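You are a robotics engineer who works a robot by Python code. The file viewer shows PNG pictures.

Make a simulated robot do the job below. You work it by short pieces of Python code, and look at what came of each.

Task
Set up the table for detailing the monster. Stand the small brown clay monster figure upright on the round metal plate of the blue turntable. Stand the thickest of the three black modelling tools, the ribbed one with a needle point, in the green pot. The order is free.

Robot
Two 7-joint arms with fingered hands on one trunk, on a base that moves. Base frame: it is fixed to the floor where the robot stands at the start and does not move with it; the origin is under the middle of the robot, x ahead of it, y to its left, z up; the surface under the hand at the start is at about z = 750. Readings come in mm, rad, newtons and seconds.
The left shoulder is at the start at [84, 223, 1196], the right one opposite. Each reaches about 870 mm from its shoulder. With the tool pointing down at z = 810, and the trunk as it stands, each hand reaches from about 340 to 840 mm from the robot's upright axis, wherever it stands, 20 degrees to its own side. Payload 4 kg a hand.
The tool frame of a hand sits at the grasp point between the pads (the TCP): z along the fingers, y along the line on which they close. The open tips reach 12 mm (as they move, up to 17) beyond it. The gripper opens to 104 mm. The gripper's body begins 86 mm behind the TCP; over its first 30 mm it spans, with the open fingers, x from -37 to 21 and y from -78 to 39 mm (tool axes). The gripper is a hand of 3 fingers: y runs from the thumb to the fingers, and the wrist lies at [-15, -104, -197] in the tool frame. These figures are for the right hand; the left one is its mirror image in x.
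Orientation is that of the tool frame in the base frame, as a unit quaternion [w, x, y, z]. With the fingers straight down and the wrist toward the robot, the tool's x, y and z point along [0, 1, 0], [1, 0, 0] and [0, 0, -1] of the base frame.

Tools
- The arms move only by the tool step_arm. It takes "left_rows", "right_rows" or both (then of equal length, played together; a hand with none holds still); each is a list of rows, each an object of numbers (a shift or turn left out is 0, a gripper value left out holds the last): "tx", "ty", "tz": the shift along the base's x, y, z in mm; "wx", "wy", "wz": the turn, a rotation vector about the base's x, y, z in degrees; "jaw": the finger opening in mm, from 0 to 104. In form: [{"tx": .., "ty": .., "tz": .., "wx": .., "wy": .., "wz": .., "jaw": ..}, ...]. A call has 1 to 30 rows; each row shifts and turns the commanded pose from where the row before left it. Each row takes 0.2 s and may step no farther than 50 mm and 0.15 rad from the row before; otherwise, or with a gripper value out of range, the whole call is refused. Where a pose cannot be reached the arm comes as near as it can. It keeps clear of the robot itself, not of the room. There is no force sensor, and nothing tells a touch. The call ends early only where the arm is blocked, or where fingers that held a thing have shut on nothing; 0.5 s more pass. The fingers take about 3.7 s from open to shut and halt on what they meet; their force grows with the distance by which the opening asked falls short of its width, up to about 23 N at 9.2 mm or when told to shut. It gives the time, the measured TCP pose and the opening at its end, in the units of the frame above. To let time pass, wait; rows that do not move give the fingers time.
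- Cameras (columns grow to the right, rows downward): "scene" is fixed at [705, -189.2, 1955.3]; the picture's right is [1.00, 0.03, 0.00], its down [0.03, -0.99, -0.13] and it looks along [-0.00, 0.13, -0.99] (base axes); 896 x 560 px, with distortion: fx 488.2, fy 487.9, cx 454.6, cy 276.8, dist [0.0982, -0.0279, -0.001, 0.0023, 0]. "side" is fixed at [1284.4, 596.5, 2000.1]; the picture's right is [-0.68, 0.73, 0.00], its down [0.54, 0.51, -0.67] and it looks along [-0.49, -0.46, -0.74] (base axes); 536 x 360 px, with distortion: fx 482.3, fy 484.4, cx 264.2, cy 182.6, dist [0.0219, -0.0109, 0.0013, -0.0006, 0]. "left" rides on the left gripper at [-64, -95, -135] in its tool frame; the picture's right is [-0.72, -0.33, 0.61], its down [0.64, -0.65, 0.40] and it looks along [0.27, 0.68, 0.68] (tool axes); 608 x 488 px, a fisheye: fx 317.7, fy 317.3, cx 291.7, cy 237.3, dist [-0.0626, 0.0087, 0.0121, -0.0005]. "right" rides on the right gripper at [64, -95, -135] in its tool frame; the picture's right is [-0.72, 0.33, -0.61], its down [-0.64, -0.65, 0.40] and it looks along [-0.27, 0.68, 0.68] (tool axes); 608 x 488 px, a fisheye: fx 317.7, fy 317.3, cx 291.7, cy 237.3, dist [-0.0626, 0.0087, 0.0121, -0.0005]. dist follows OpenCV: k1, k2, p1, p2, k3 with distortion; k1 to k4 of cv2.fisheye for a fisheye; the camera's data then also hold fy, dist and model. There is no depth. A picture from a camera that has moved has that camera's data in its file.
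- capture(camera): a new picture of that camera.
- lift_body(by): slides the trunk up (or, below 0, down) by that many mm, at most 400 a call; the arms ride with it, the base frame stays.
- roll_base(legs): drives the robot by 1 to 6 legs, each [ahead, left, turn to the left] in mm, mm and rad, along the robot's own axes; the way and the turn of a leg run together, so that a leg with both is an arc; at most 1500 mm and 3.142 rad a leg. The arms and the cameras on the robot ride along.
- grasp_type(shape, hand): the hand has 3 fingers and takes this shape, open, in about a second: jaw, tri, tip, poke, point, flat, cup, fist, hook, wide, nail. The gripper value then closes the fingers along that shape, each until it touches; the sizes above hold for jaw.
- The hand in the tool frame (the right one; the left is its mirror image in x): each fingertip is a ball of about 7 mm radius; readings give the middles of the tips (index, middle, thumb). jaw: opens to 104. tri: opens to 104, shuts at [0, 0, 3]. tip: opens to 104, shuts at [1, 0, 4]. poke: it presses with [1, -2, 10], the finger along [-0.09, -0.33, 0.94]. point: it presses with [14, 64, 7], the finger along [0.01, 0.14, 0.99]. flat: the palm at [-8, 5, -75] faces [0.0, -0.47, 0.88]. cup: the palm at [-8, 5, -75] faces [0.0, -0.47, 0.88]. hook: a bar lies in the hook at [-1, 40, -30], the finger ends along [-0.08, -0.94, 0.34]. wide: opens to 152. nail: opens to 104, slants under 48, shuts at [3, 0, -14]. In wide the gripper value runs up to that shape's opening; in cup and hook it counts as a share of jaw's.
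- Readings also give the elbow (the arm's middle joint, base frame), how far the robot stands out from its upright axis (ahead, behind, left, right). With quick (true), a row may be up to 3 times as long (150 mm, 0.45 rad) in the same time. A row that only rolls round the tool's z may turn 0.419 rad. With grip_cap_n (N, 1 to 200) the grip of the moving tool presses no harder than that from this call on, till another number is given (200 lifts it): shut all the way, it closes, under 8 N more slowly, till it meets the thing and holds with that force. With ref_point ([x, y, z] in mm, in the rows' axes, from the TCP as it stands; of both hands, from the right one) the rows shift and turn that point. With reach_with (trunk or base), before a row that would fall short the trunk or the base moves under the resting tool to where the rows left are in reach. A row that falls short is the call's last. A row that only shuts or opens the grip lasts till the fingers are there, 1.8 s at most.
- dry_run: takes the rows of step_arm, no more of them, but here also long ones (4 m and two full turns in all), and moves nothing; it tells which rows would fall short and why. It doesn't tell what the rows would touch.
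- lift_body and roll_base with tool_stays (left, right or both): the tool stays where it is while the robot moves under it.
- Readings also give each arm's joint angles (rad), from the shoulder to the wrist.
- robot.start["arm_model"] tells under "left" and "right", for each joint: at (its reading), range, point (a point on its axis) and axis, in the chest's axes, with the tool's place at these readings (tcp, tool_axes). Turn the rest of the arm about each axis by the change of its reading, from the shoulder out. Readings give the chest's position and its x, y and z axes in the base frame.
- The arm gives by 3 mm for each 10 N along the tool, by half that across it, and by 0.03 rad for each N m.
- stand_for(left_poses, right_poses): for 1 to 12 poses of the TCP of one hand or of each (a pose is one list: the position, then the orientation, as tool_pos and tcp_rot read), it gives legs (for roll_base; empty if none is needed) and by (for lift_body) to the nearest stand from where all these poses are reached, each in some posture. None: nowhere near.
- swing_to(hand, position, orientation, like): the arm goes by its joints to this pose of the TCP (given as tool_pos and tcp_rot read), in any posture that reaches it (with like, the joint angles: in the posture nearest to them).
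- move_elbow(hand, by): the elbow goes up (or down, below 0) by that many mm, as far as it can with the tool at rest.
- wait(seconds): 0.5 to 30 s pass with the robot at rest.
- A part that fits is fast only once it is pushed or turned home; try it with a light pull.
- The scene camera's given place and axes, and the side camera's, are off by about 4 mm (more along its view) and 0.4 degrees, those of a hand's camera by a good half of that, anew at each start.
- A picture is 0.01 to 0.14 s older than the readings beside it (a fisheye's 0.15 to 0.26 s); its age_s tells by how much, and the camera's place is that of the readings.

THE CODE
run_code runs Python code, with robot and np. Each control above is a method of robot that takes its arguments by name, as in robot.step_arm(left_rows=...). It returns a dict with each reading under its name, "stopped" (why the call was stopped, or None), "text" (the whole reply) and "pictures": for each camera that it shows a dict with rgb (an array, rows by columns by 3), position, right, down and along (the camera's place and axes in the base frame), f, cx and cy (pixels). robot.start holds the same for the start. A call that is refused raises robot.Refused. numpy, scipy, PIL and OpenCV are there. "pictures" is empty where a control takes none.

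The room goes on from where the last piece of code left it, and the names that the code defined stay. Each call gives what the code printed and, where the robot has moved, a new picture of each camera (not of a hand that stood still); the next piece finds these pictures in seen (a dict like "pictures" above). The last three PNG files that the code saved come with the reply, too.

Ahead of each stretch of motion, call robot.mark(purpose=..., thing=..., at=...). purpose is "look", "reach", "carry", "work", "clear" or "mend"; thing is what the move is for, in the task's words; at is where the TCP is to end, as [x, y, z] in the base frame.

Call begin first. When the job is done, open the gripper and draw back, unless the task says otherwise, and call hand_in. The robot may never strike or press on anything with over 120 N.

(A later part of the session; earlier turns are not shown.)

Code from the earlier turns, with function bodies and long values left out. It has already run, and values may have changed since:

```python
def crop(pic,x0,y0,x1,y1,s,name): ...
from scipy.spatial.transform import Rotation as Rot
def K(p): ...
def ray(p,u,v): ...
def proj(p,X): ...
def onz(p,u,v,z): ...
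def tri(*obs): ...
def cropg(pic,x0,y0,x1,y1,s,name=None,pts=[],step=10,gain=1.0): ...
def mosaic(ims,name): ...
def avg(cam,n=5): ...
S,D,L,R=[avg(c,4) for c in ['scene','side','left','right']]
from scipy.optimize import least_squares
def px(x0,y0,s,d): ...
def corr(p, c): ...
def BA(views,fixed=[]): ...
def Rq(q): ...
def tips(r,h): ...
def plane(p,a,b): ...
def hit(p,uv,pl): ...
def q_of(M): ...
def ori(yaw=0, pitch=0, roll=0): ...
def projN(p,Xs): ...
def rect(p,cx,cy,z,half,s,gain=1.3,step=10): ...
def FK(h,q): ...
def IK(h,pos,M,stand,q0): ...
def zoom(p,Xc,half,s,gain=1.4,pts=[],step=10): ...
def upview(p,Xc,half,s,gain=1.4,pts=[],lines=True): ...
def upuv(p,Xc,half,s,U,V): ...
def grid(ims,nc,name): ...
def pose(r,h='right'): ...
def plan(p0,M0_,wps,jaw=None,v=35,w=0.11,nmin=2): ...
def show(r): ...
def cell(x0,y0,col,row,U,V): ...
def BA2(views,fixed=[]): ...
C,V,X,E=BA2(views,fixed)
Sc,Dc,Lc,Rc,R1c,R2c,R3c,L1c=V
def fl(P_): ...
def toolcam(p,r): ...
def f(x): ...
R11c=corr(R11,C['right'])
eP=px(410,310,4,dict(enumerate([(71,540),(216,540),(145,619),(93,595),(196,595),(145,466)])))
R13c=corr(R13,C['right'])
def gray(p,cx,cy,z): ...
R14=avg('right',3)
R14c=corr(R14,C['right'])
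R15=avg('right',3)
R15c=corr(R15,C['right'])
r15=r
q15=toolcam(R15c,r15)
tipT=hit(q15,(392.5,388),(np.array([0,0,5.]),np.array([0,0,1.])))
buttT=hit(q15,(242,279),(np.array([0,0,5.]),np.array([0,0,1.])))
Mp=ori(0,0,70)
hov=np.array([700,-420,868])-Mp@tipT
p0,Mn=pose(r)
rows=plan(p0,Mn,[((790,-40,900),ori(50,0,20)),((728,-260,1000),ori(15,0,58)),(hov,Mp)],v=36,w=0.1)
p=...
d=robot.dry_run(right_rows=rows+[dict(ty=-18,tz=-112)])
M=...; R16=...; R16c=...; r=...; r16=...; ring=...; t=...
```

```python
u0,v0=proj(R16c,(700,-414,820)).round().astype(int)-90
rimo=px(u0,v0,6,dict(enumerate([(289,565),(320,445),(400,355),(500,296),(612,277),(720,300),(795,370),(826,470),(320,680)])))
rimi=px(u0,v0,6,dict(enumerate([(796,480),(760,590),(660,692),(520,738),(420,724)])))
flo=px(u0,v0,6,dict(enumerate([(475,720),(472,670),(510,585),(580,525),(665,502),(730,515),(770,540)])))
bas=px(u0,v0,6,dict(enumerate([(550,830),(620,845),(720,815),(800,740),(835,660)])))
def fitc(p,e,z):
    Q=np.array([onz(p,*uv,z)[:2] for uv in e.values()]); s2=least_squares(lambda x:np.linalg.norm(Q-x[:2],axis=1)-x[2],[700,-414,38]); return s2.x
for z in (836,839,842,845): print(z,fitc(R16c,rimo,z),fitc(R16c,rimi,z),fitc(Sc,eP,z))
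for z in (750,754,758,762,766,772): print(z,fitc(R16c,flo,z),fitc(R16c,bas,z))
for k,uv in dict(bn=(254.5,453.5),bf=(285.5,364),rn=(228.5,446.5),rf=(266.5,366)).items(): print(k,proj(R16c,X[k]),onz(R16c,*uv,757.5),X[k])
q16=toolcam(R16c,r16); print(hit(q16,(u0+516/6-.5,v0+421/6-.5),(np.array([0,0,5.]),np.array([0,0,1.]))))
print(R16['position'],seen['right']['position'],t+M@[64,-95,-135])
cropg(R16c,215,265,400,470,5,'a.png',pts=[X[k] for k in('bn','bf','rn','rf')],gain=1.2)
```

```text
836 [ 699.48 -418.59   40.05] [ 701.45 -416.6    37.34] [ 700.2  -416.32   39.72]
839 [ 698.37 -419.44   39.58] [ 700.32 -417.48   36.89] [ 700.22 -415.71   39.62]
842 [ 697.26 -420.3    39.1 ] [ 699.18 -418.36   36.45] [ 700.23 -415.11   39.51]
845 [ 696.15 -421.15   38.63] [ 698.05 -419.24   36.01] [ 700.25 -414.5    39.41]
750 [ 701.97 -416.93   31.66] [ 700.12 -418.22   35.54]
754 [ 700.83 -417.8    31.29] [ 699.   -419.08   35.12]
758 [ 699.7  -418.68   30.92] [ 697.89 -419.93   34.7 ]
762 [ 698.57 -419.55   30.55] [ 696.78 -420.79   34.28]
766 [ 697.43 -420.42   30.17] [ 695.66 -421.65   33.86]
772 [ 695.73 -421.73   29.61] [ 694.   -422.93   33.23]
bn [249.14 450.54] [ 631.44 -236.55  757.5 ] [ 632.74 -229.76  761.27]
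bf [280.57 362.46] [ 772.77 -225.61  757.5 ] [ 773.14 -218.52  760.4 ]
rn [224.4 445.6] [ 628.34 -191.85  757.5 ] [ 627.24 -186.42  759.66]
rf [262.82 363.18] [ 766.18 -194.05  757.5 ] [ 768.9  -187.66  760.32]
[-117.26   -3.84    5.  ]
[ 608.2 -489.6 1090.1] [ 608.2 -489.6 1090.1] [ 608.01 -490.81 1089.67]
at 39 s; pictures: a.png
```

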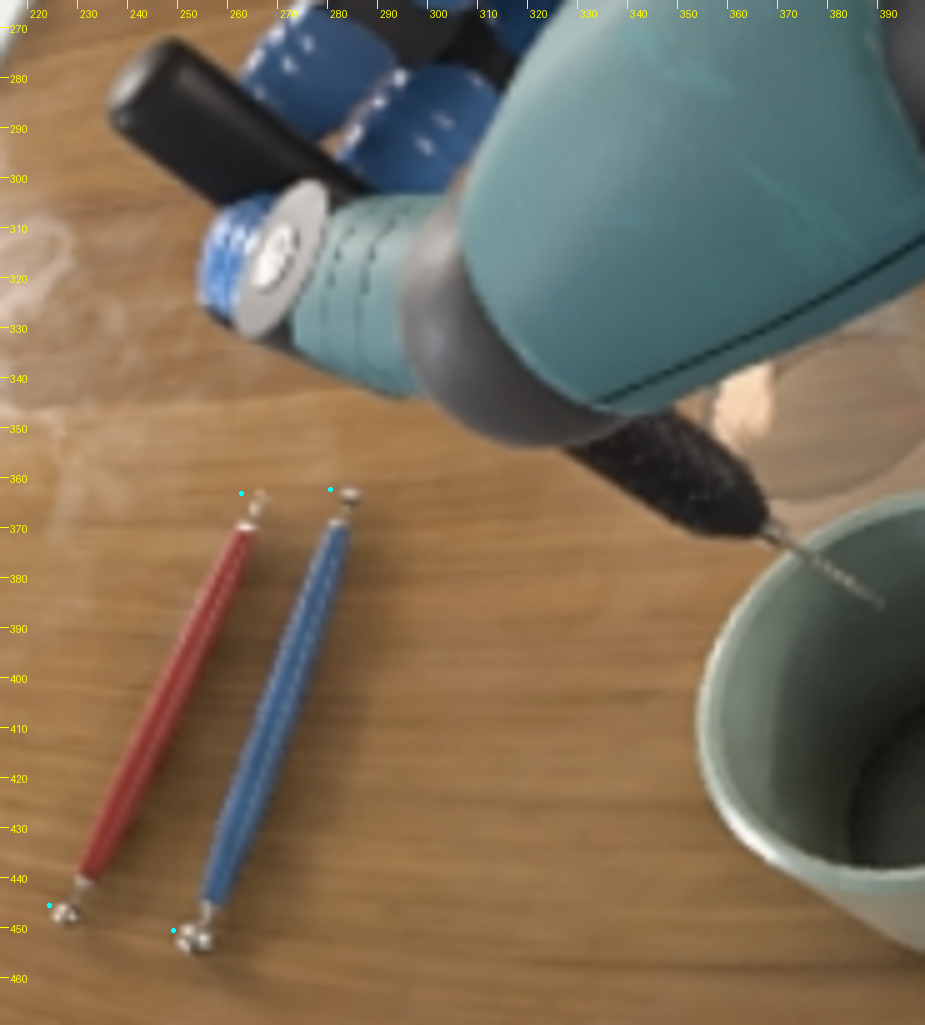

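```python
tipT=np.array([-122.5,-3.5,7.])
M1,M2=ori(0,0,67),ori(0,0,61)
w1=np.array([699,-426,825])-M1@tipT; w2=np.array([699,-444,765])-M2@tipT; print(w1,w2)
p0,Mn=pose(r)
rows=plan(p0,Mn,[(w1,M1),(w2,M2)],v=16,w=0.05)+[dict(tz=-3.5),dict(tz=-2.5)]
p,M=p0.copy(),Mn.copy()
for w in rows:
    p+=[w.get(k,0) for k in('tx','ty','tz')]; M=Rot.from_rotvec(np.radians([w.get(k,0) for k in('wx','wy','wz')])).as_matrix()@M; tp=p+M@tipT
    print(p.round(),tp.round(),(tp+M[:,0]*(839-tp[2])/M[2,0]).round())
d=robot.dry_run(right_rows=rows); print(d['text'])
if d['text'].startswith('every row'):
    robot.mark(purpose="carry",thing="thickest black modelling tool, ribbed with a needle point",at=[float(v) for v in p])
    r=robot.step_arm(right_rows=rows); show(r)
    R17=avg('right',3); R17c=corr(R17,C['right']); r17=r
    t,M=pose(r); tipW=t+M@tipT; print(tipW)
    zoom(R17c,(699,-418,835),110,5,gain=1.3,pts=ring((699,-418.6,839),39.5)+[tipW],step=20).save('a.png')
    mosaic([zoom(corr(avg('side',2),C['side']),(700,-414,850),40,8,pts=[tipW]),zoom(corr(avg('scene',2),C['scene']),(700,-414,850),40,8,pts=[tipW])],'b.png')
```

```text
[ 702.5  -384.58  940.5 ] [ 702.5  -390.73  875.53]
[ 703. -385.  978.] [ 700. -422.  861.] [ 700. -430.  839.]
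[ 703. -385.  967.] [ 699. -423.  850.] [ 699. -427.  839.]
[ 703. -385.  952.] [ 699. -424.  836.] [ 699. -423.  839.]
[ 702. -385.  937.] [ 699. -427.  822.] [ 699. -419.  839.]
[ 702. -385.  922.] [ 699. -430.  808.] [ 699. -416.  839.]
[ 702. -386.  907.] [ 699. -434.  794.] [ 699. -412.  839.]
[ 702. -388.  892.] [ 699. -439.  780.] [ 699. -408.  839.]
[ 702. -390.  881.] [ 699. -442.  770.] [ 699. -405.  839.]
[ 702. -391.  876.] [ 699. -444.  765.] [ 699. -403.  839.]
[ 702. -391.  872.] [ 699. -444.  762.] [ 699. -401.  839.]
[ 702. -391.  870.] [ 699. -444.  759.] [ 699. -400.  839.]
every row is in reach
right fingertips at the last pose, as now bent (base frame): [[713.0, -383.0, 873.0], [714.0, -391.0, 859.0], [691.0, -387.0, 868.0]]
stopped None
clock 41.3
right_tool_pos [703.3, -389.4, 870.6]
right_tcp_rot [-0.357, 0.611, 0.609, 0.357]
right_finger_gap 6.1
right_fingertips [[6.1, 9.1, 4.4], [-11.0, 8.2, 3.4], [0.9, -12.5, 3.6]]
right_joint angles [-0.81, 0.422, 1.306, 1.81, 1.857, -1.138, 0.293]
right_elbow [290.0, -534.3, 870.4]
chest position [63.0, -214.2, 1054.1]
[ 699.51 -443.28  760.37]
at 41 s; pictures: scene, right, side, a.png, b.png
```

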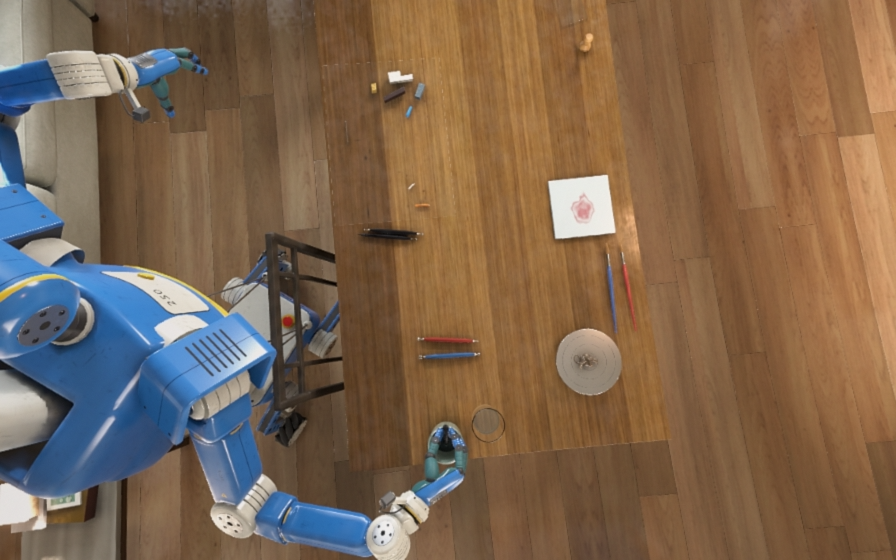

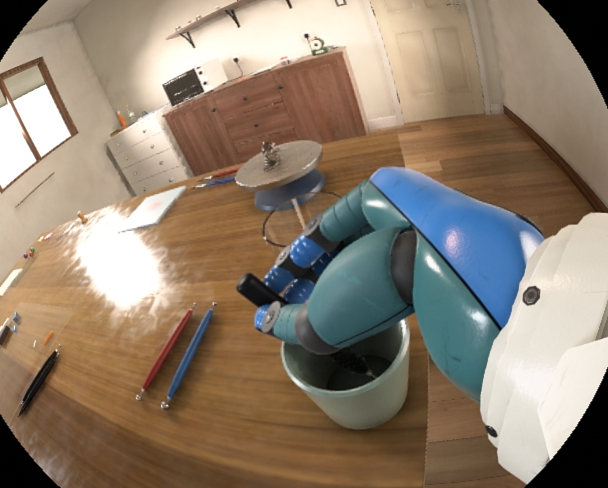

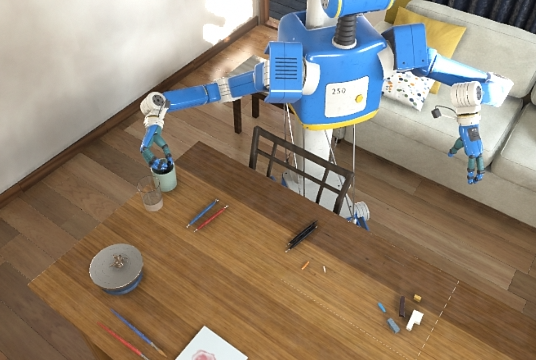

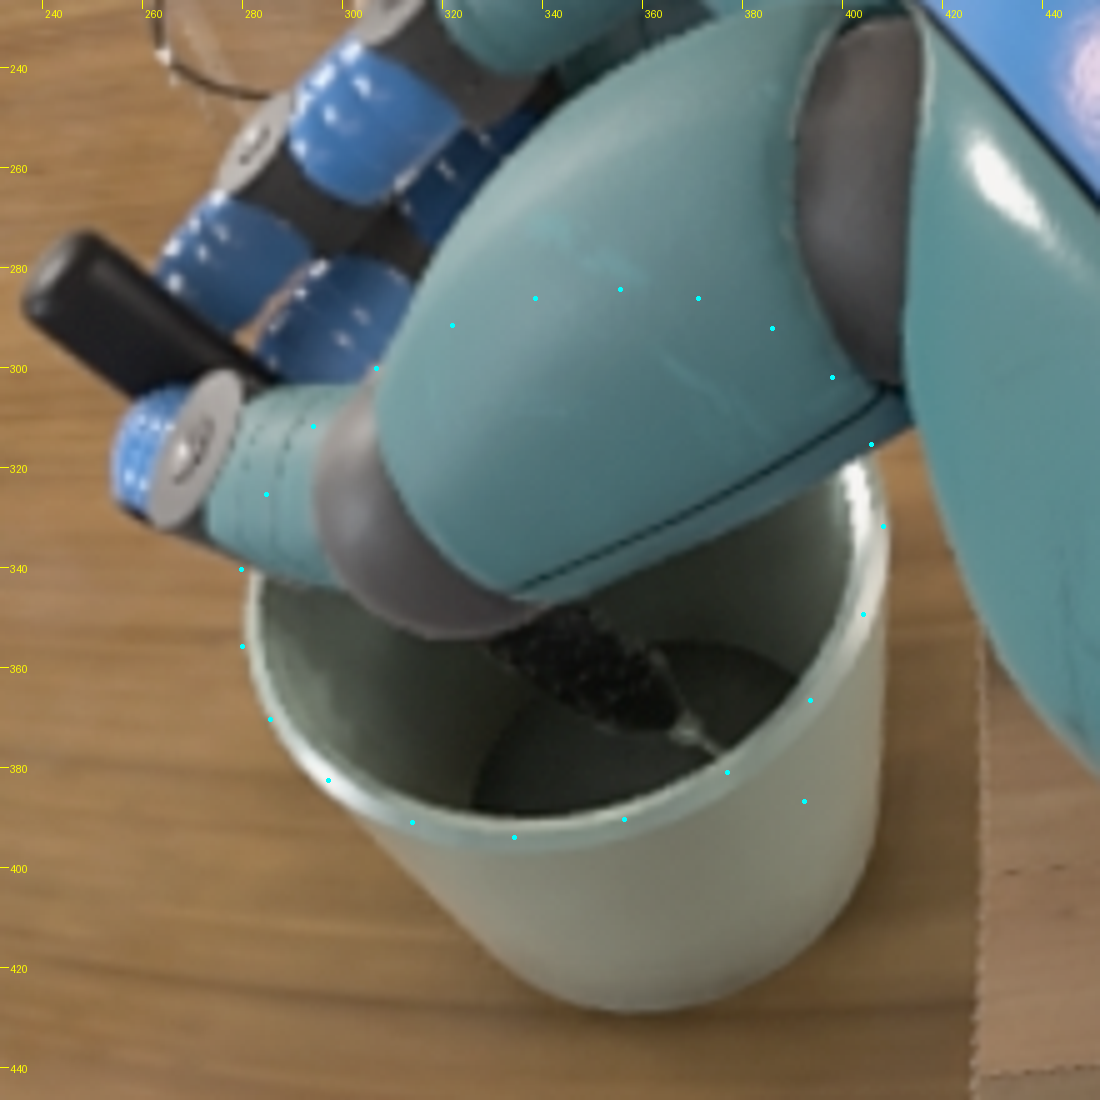

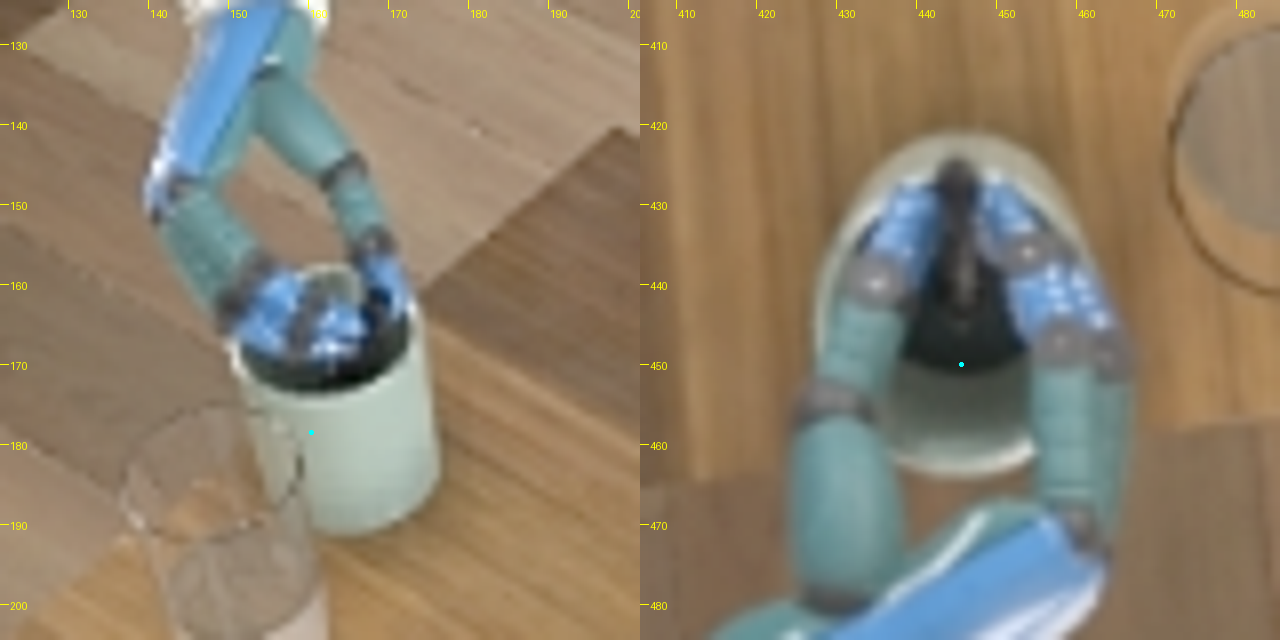

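```python
robot.mark(purpose="clear",thing="thickest black modelling tool, ribbed with a needle point",at=[703,-470,990])
r=robot.step_arm(right_rows=[dict(jaw=38)]); show(r)
R18=avg('right',3); R18c=corr(R18,C['right'])
zoom(R18c,(699,-405,850),110,5,gain=1.3,step=20).save('a.png')
mosaic([zoom(corr(avg('side',2),C['side']),(700,-414,850),40,8),zoom(corr(avg('scene',2),C['scene']),(700,-414,850),40,8)],'b.png')
```

```text
stopped None
clock 42.7
right_tool_pos [703.3, -389.5, 870.9]
right_tcp_rot [-0.357, 0.611, 0.609, 0.357]
right_finger_gap 35.4
right_fingertips [[6.4, 26.1, 3.6], [-10.0, 25.5, 3.9], [-0.2, -26.9, 2.9]]
right_joint angles [-0.81, 0.422, 1.306, 1.81, 1.857, -1.138, 0.293]
right_elbow [290.0, -534.3, 870.4]
chest position [62.9, -214.2, 1054.1]
at 43 s; pictures: scene, right, side, a.png, b.png
```

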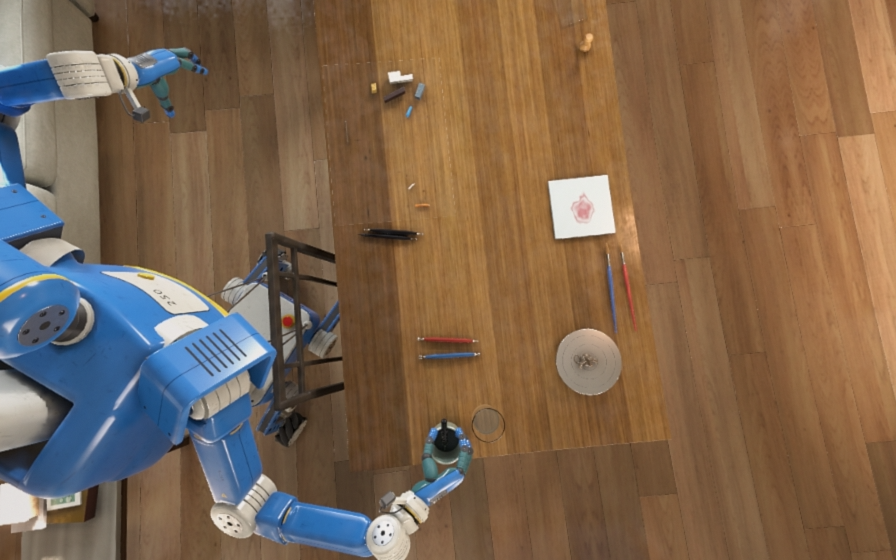

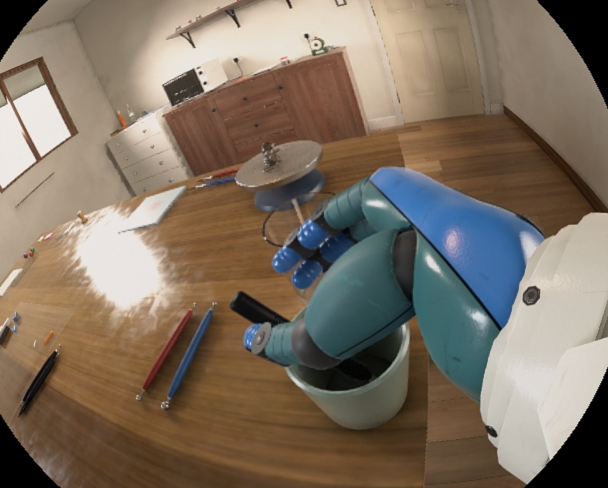

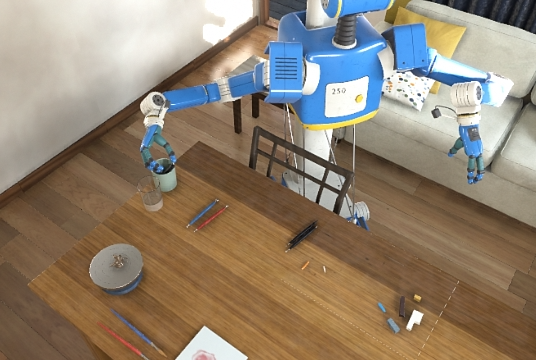

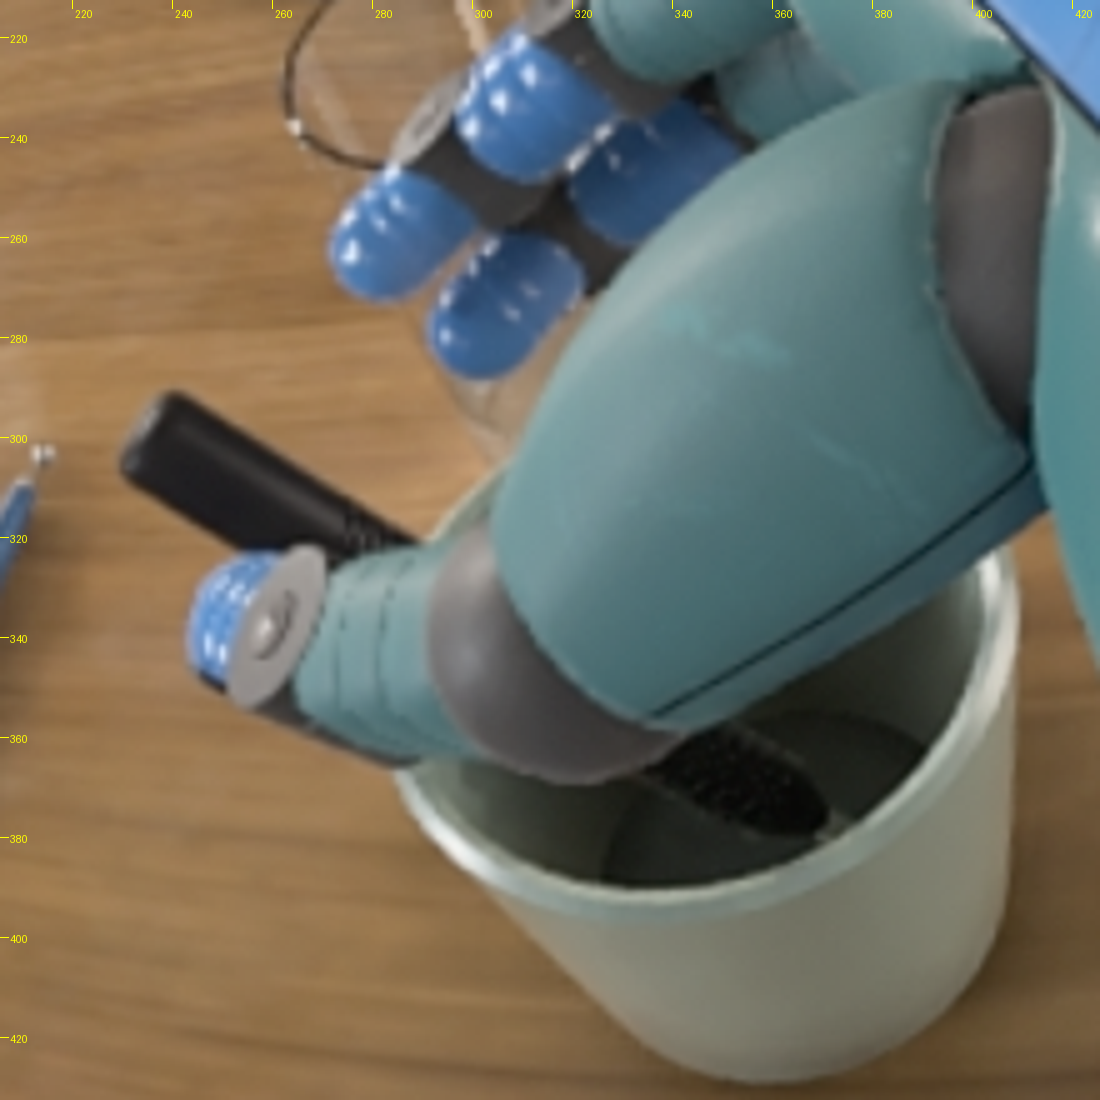

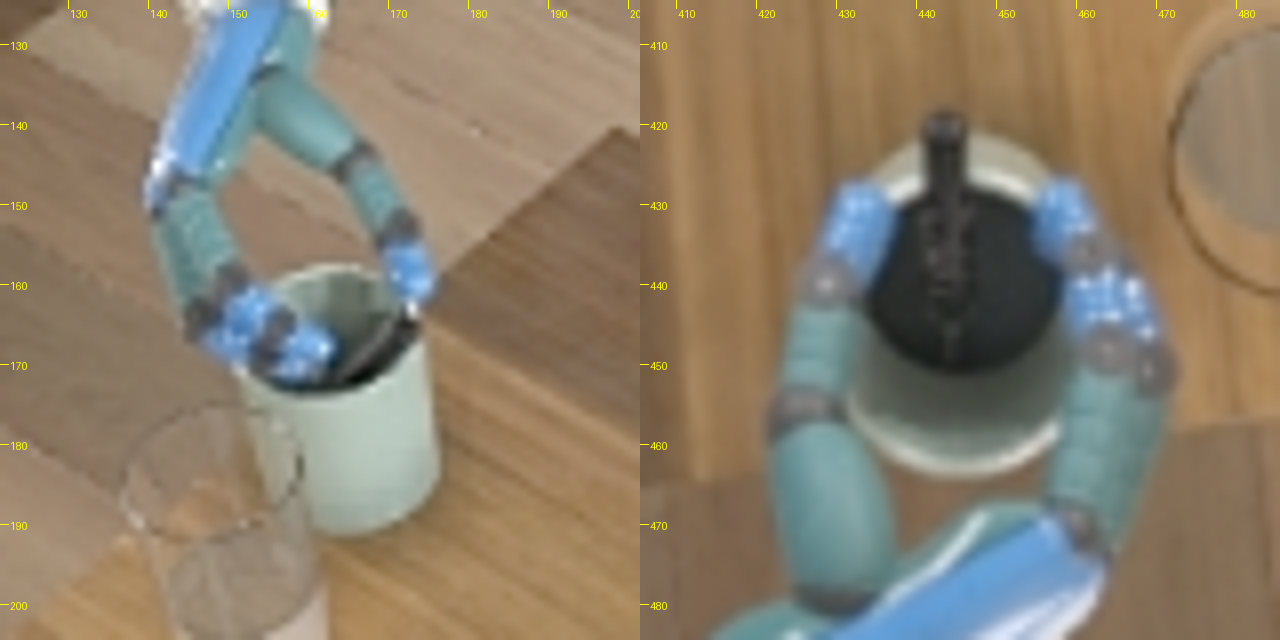

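```python
p0,Mn=pose(r)
rows=plan(p0,Mn,[(p0+[0,-30,50],None),(p0+[-10,-95,150],None)],v=28)
for w in rows[3:]: w['jaw']=80
d=robot.dry_run(right_rows=rows); print(d['text'])
if d['text'].startswith('every row'):
    robot.mark(purpose="clear",thing="thickest black modelling tool, ribbed with a needle point",at=[float(v) for v in p0+[-10,-95,150]])
    r=robot.step_arm(right_rows=rows); show(r)
    Rf=corr(avg('right',3),C['right']); Sf=avg('scene',3); Df=avg('side',3)
    mosaic([upview(Rf,(1022,-227,828),90,4),upview(Rf,(699,-410,820),90,4)],'a.png')
    mosaic([cropg(S,250,20,680,490,2,step=50),cropg(Sf,250,20,680,490,2,step=50)],'b.png')
```

```text
every row is in reach
right fingertips at the last pose, as now bent (base frame): [[719.0, -478.0, 1024.0], [719.0, -486.0, 1009.0], [666.0, -481.0, 1019.0]]
stopped None
clock 45.0
right_tool_pos [692.5, -484.8, 1020.3]
right_tcp_rot [-0.357, 0.611, 0.609, 0.357]
right_finger_gap 81.9
right_fingertips [[6.4, 47.3, 4.5], [-11.1, 47.2, 3.9], [-0.2, -47.9, 2.7]]
right_joint angles [-0.887, 0.653, 1.707, 1.576, 1.962, -1.485, 0.415]
right_elbow [333.9, -564.7, 933.3]
chest position [63.2, -215.4, 1054.1]
at 45 s; pictures: scene, right, side, a.png, b.png
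```

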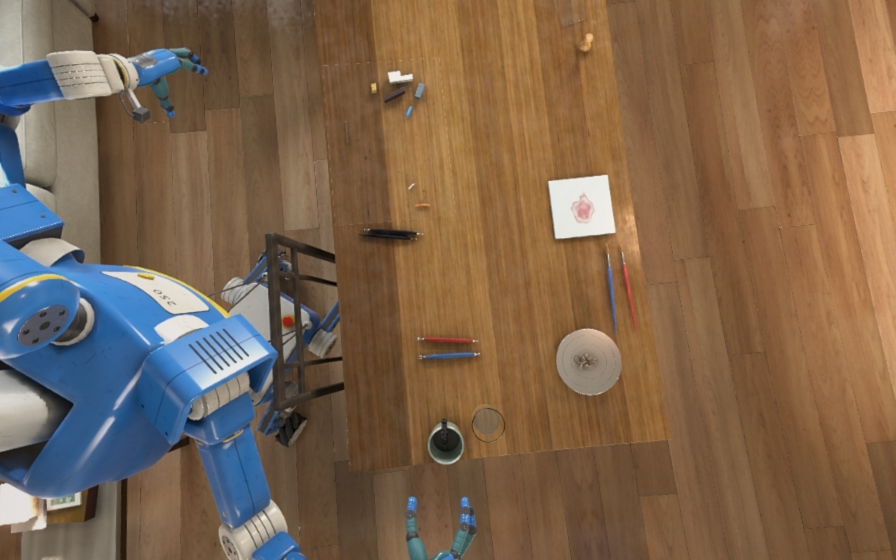

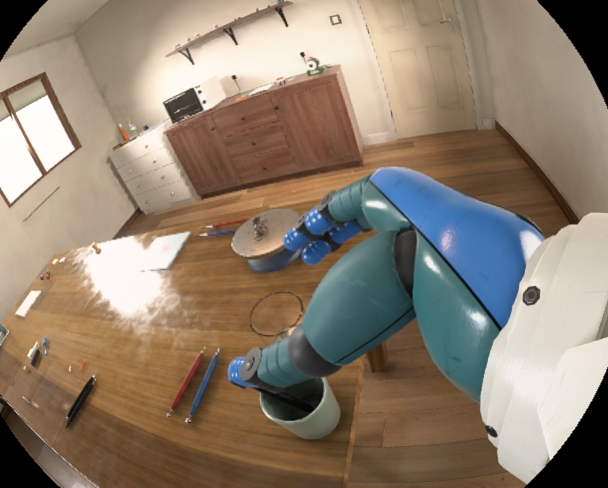

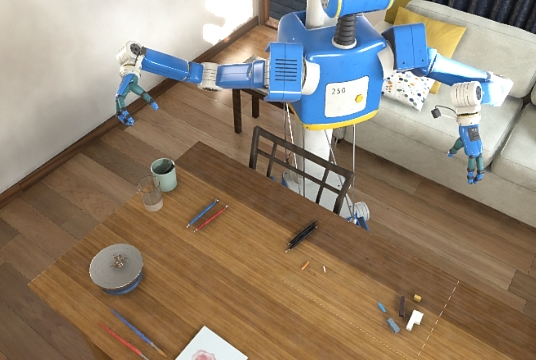

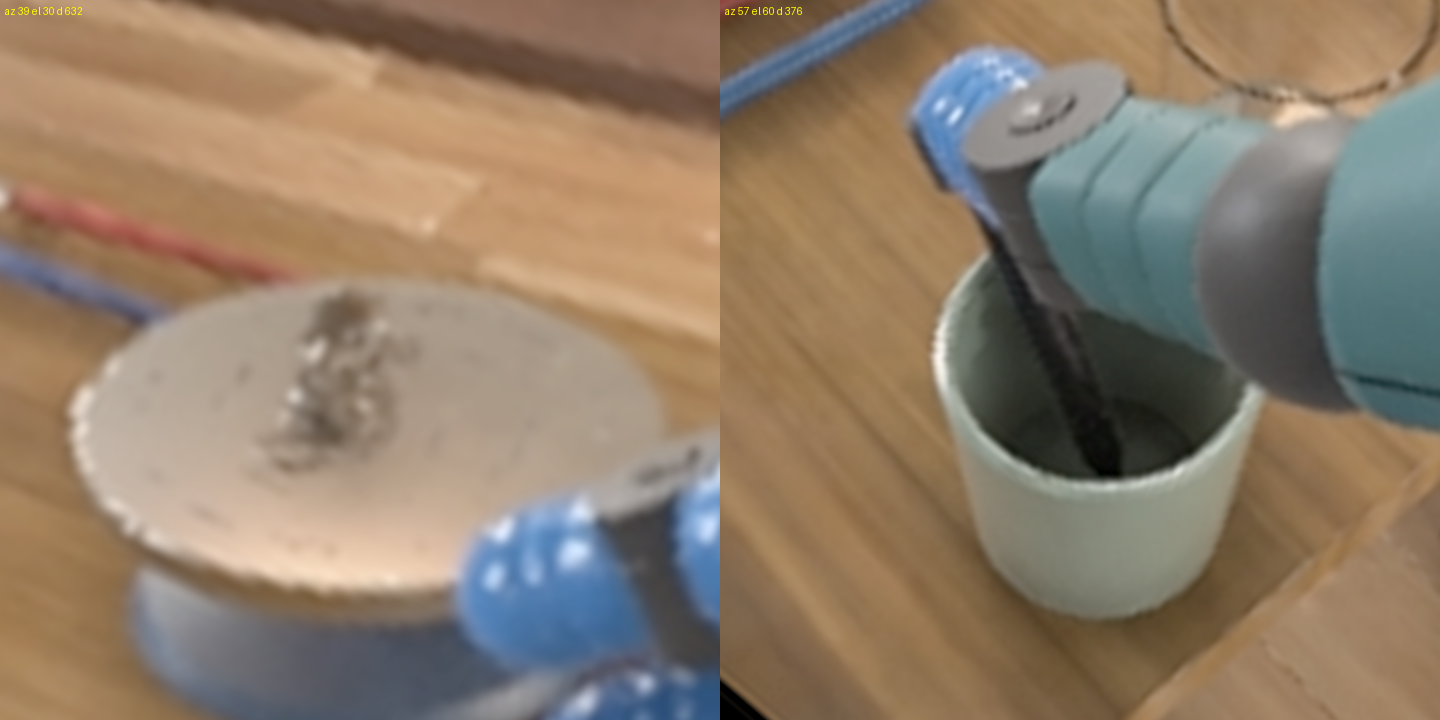

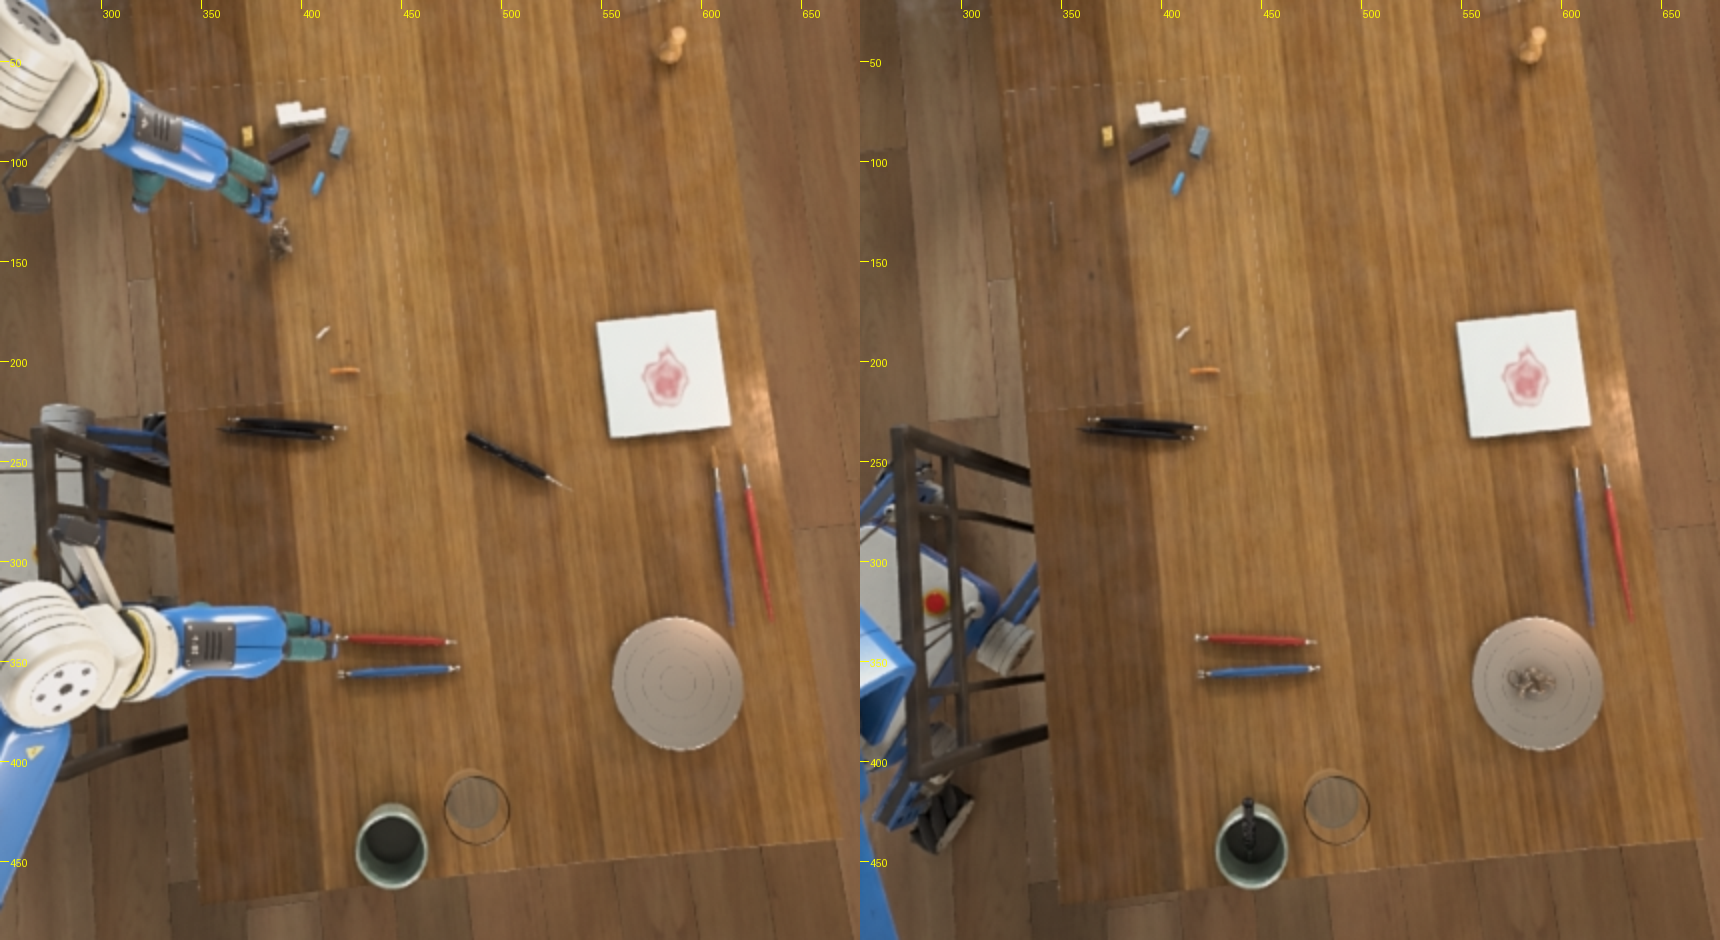

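```python
Sfc,Dfc=corr(Sf,C['scene']),corr(Df,C['side'])
mosaic([upview(R18c,(1020,-229,828),35,7),upview(R11c,(1020,-229,828),35,7),upview(R2c,(535,315,772),35,7)],'a.png')
```

```text
at 45 s; pictures: a.png
```

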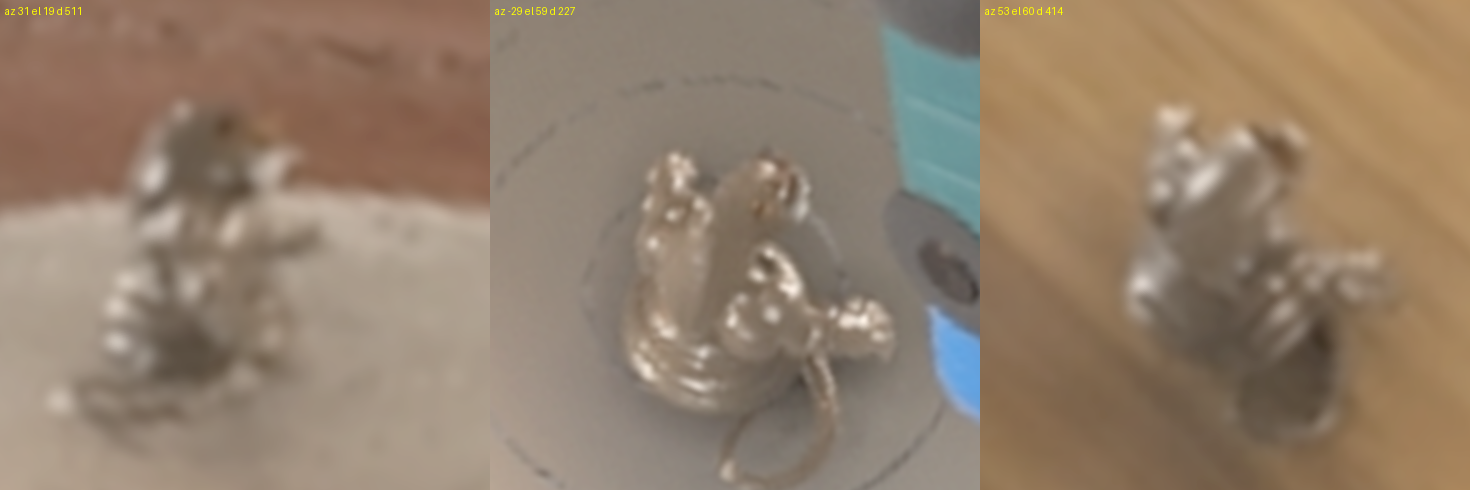

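Request:
hand_in()

```text
Handed in.
```

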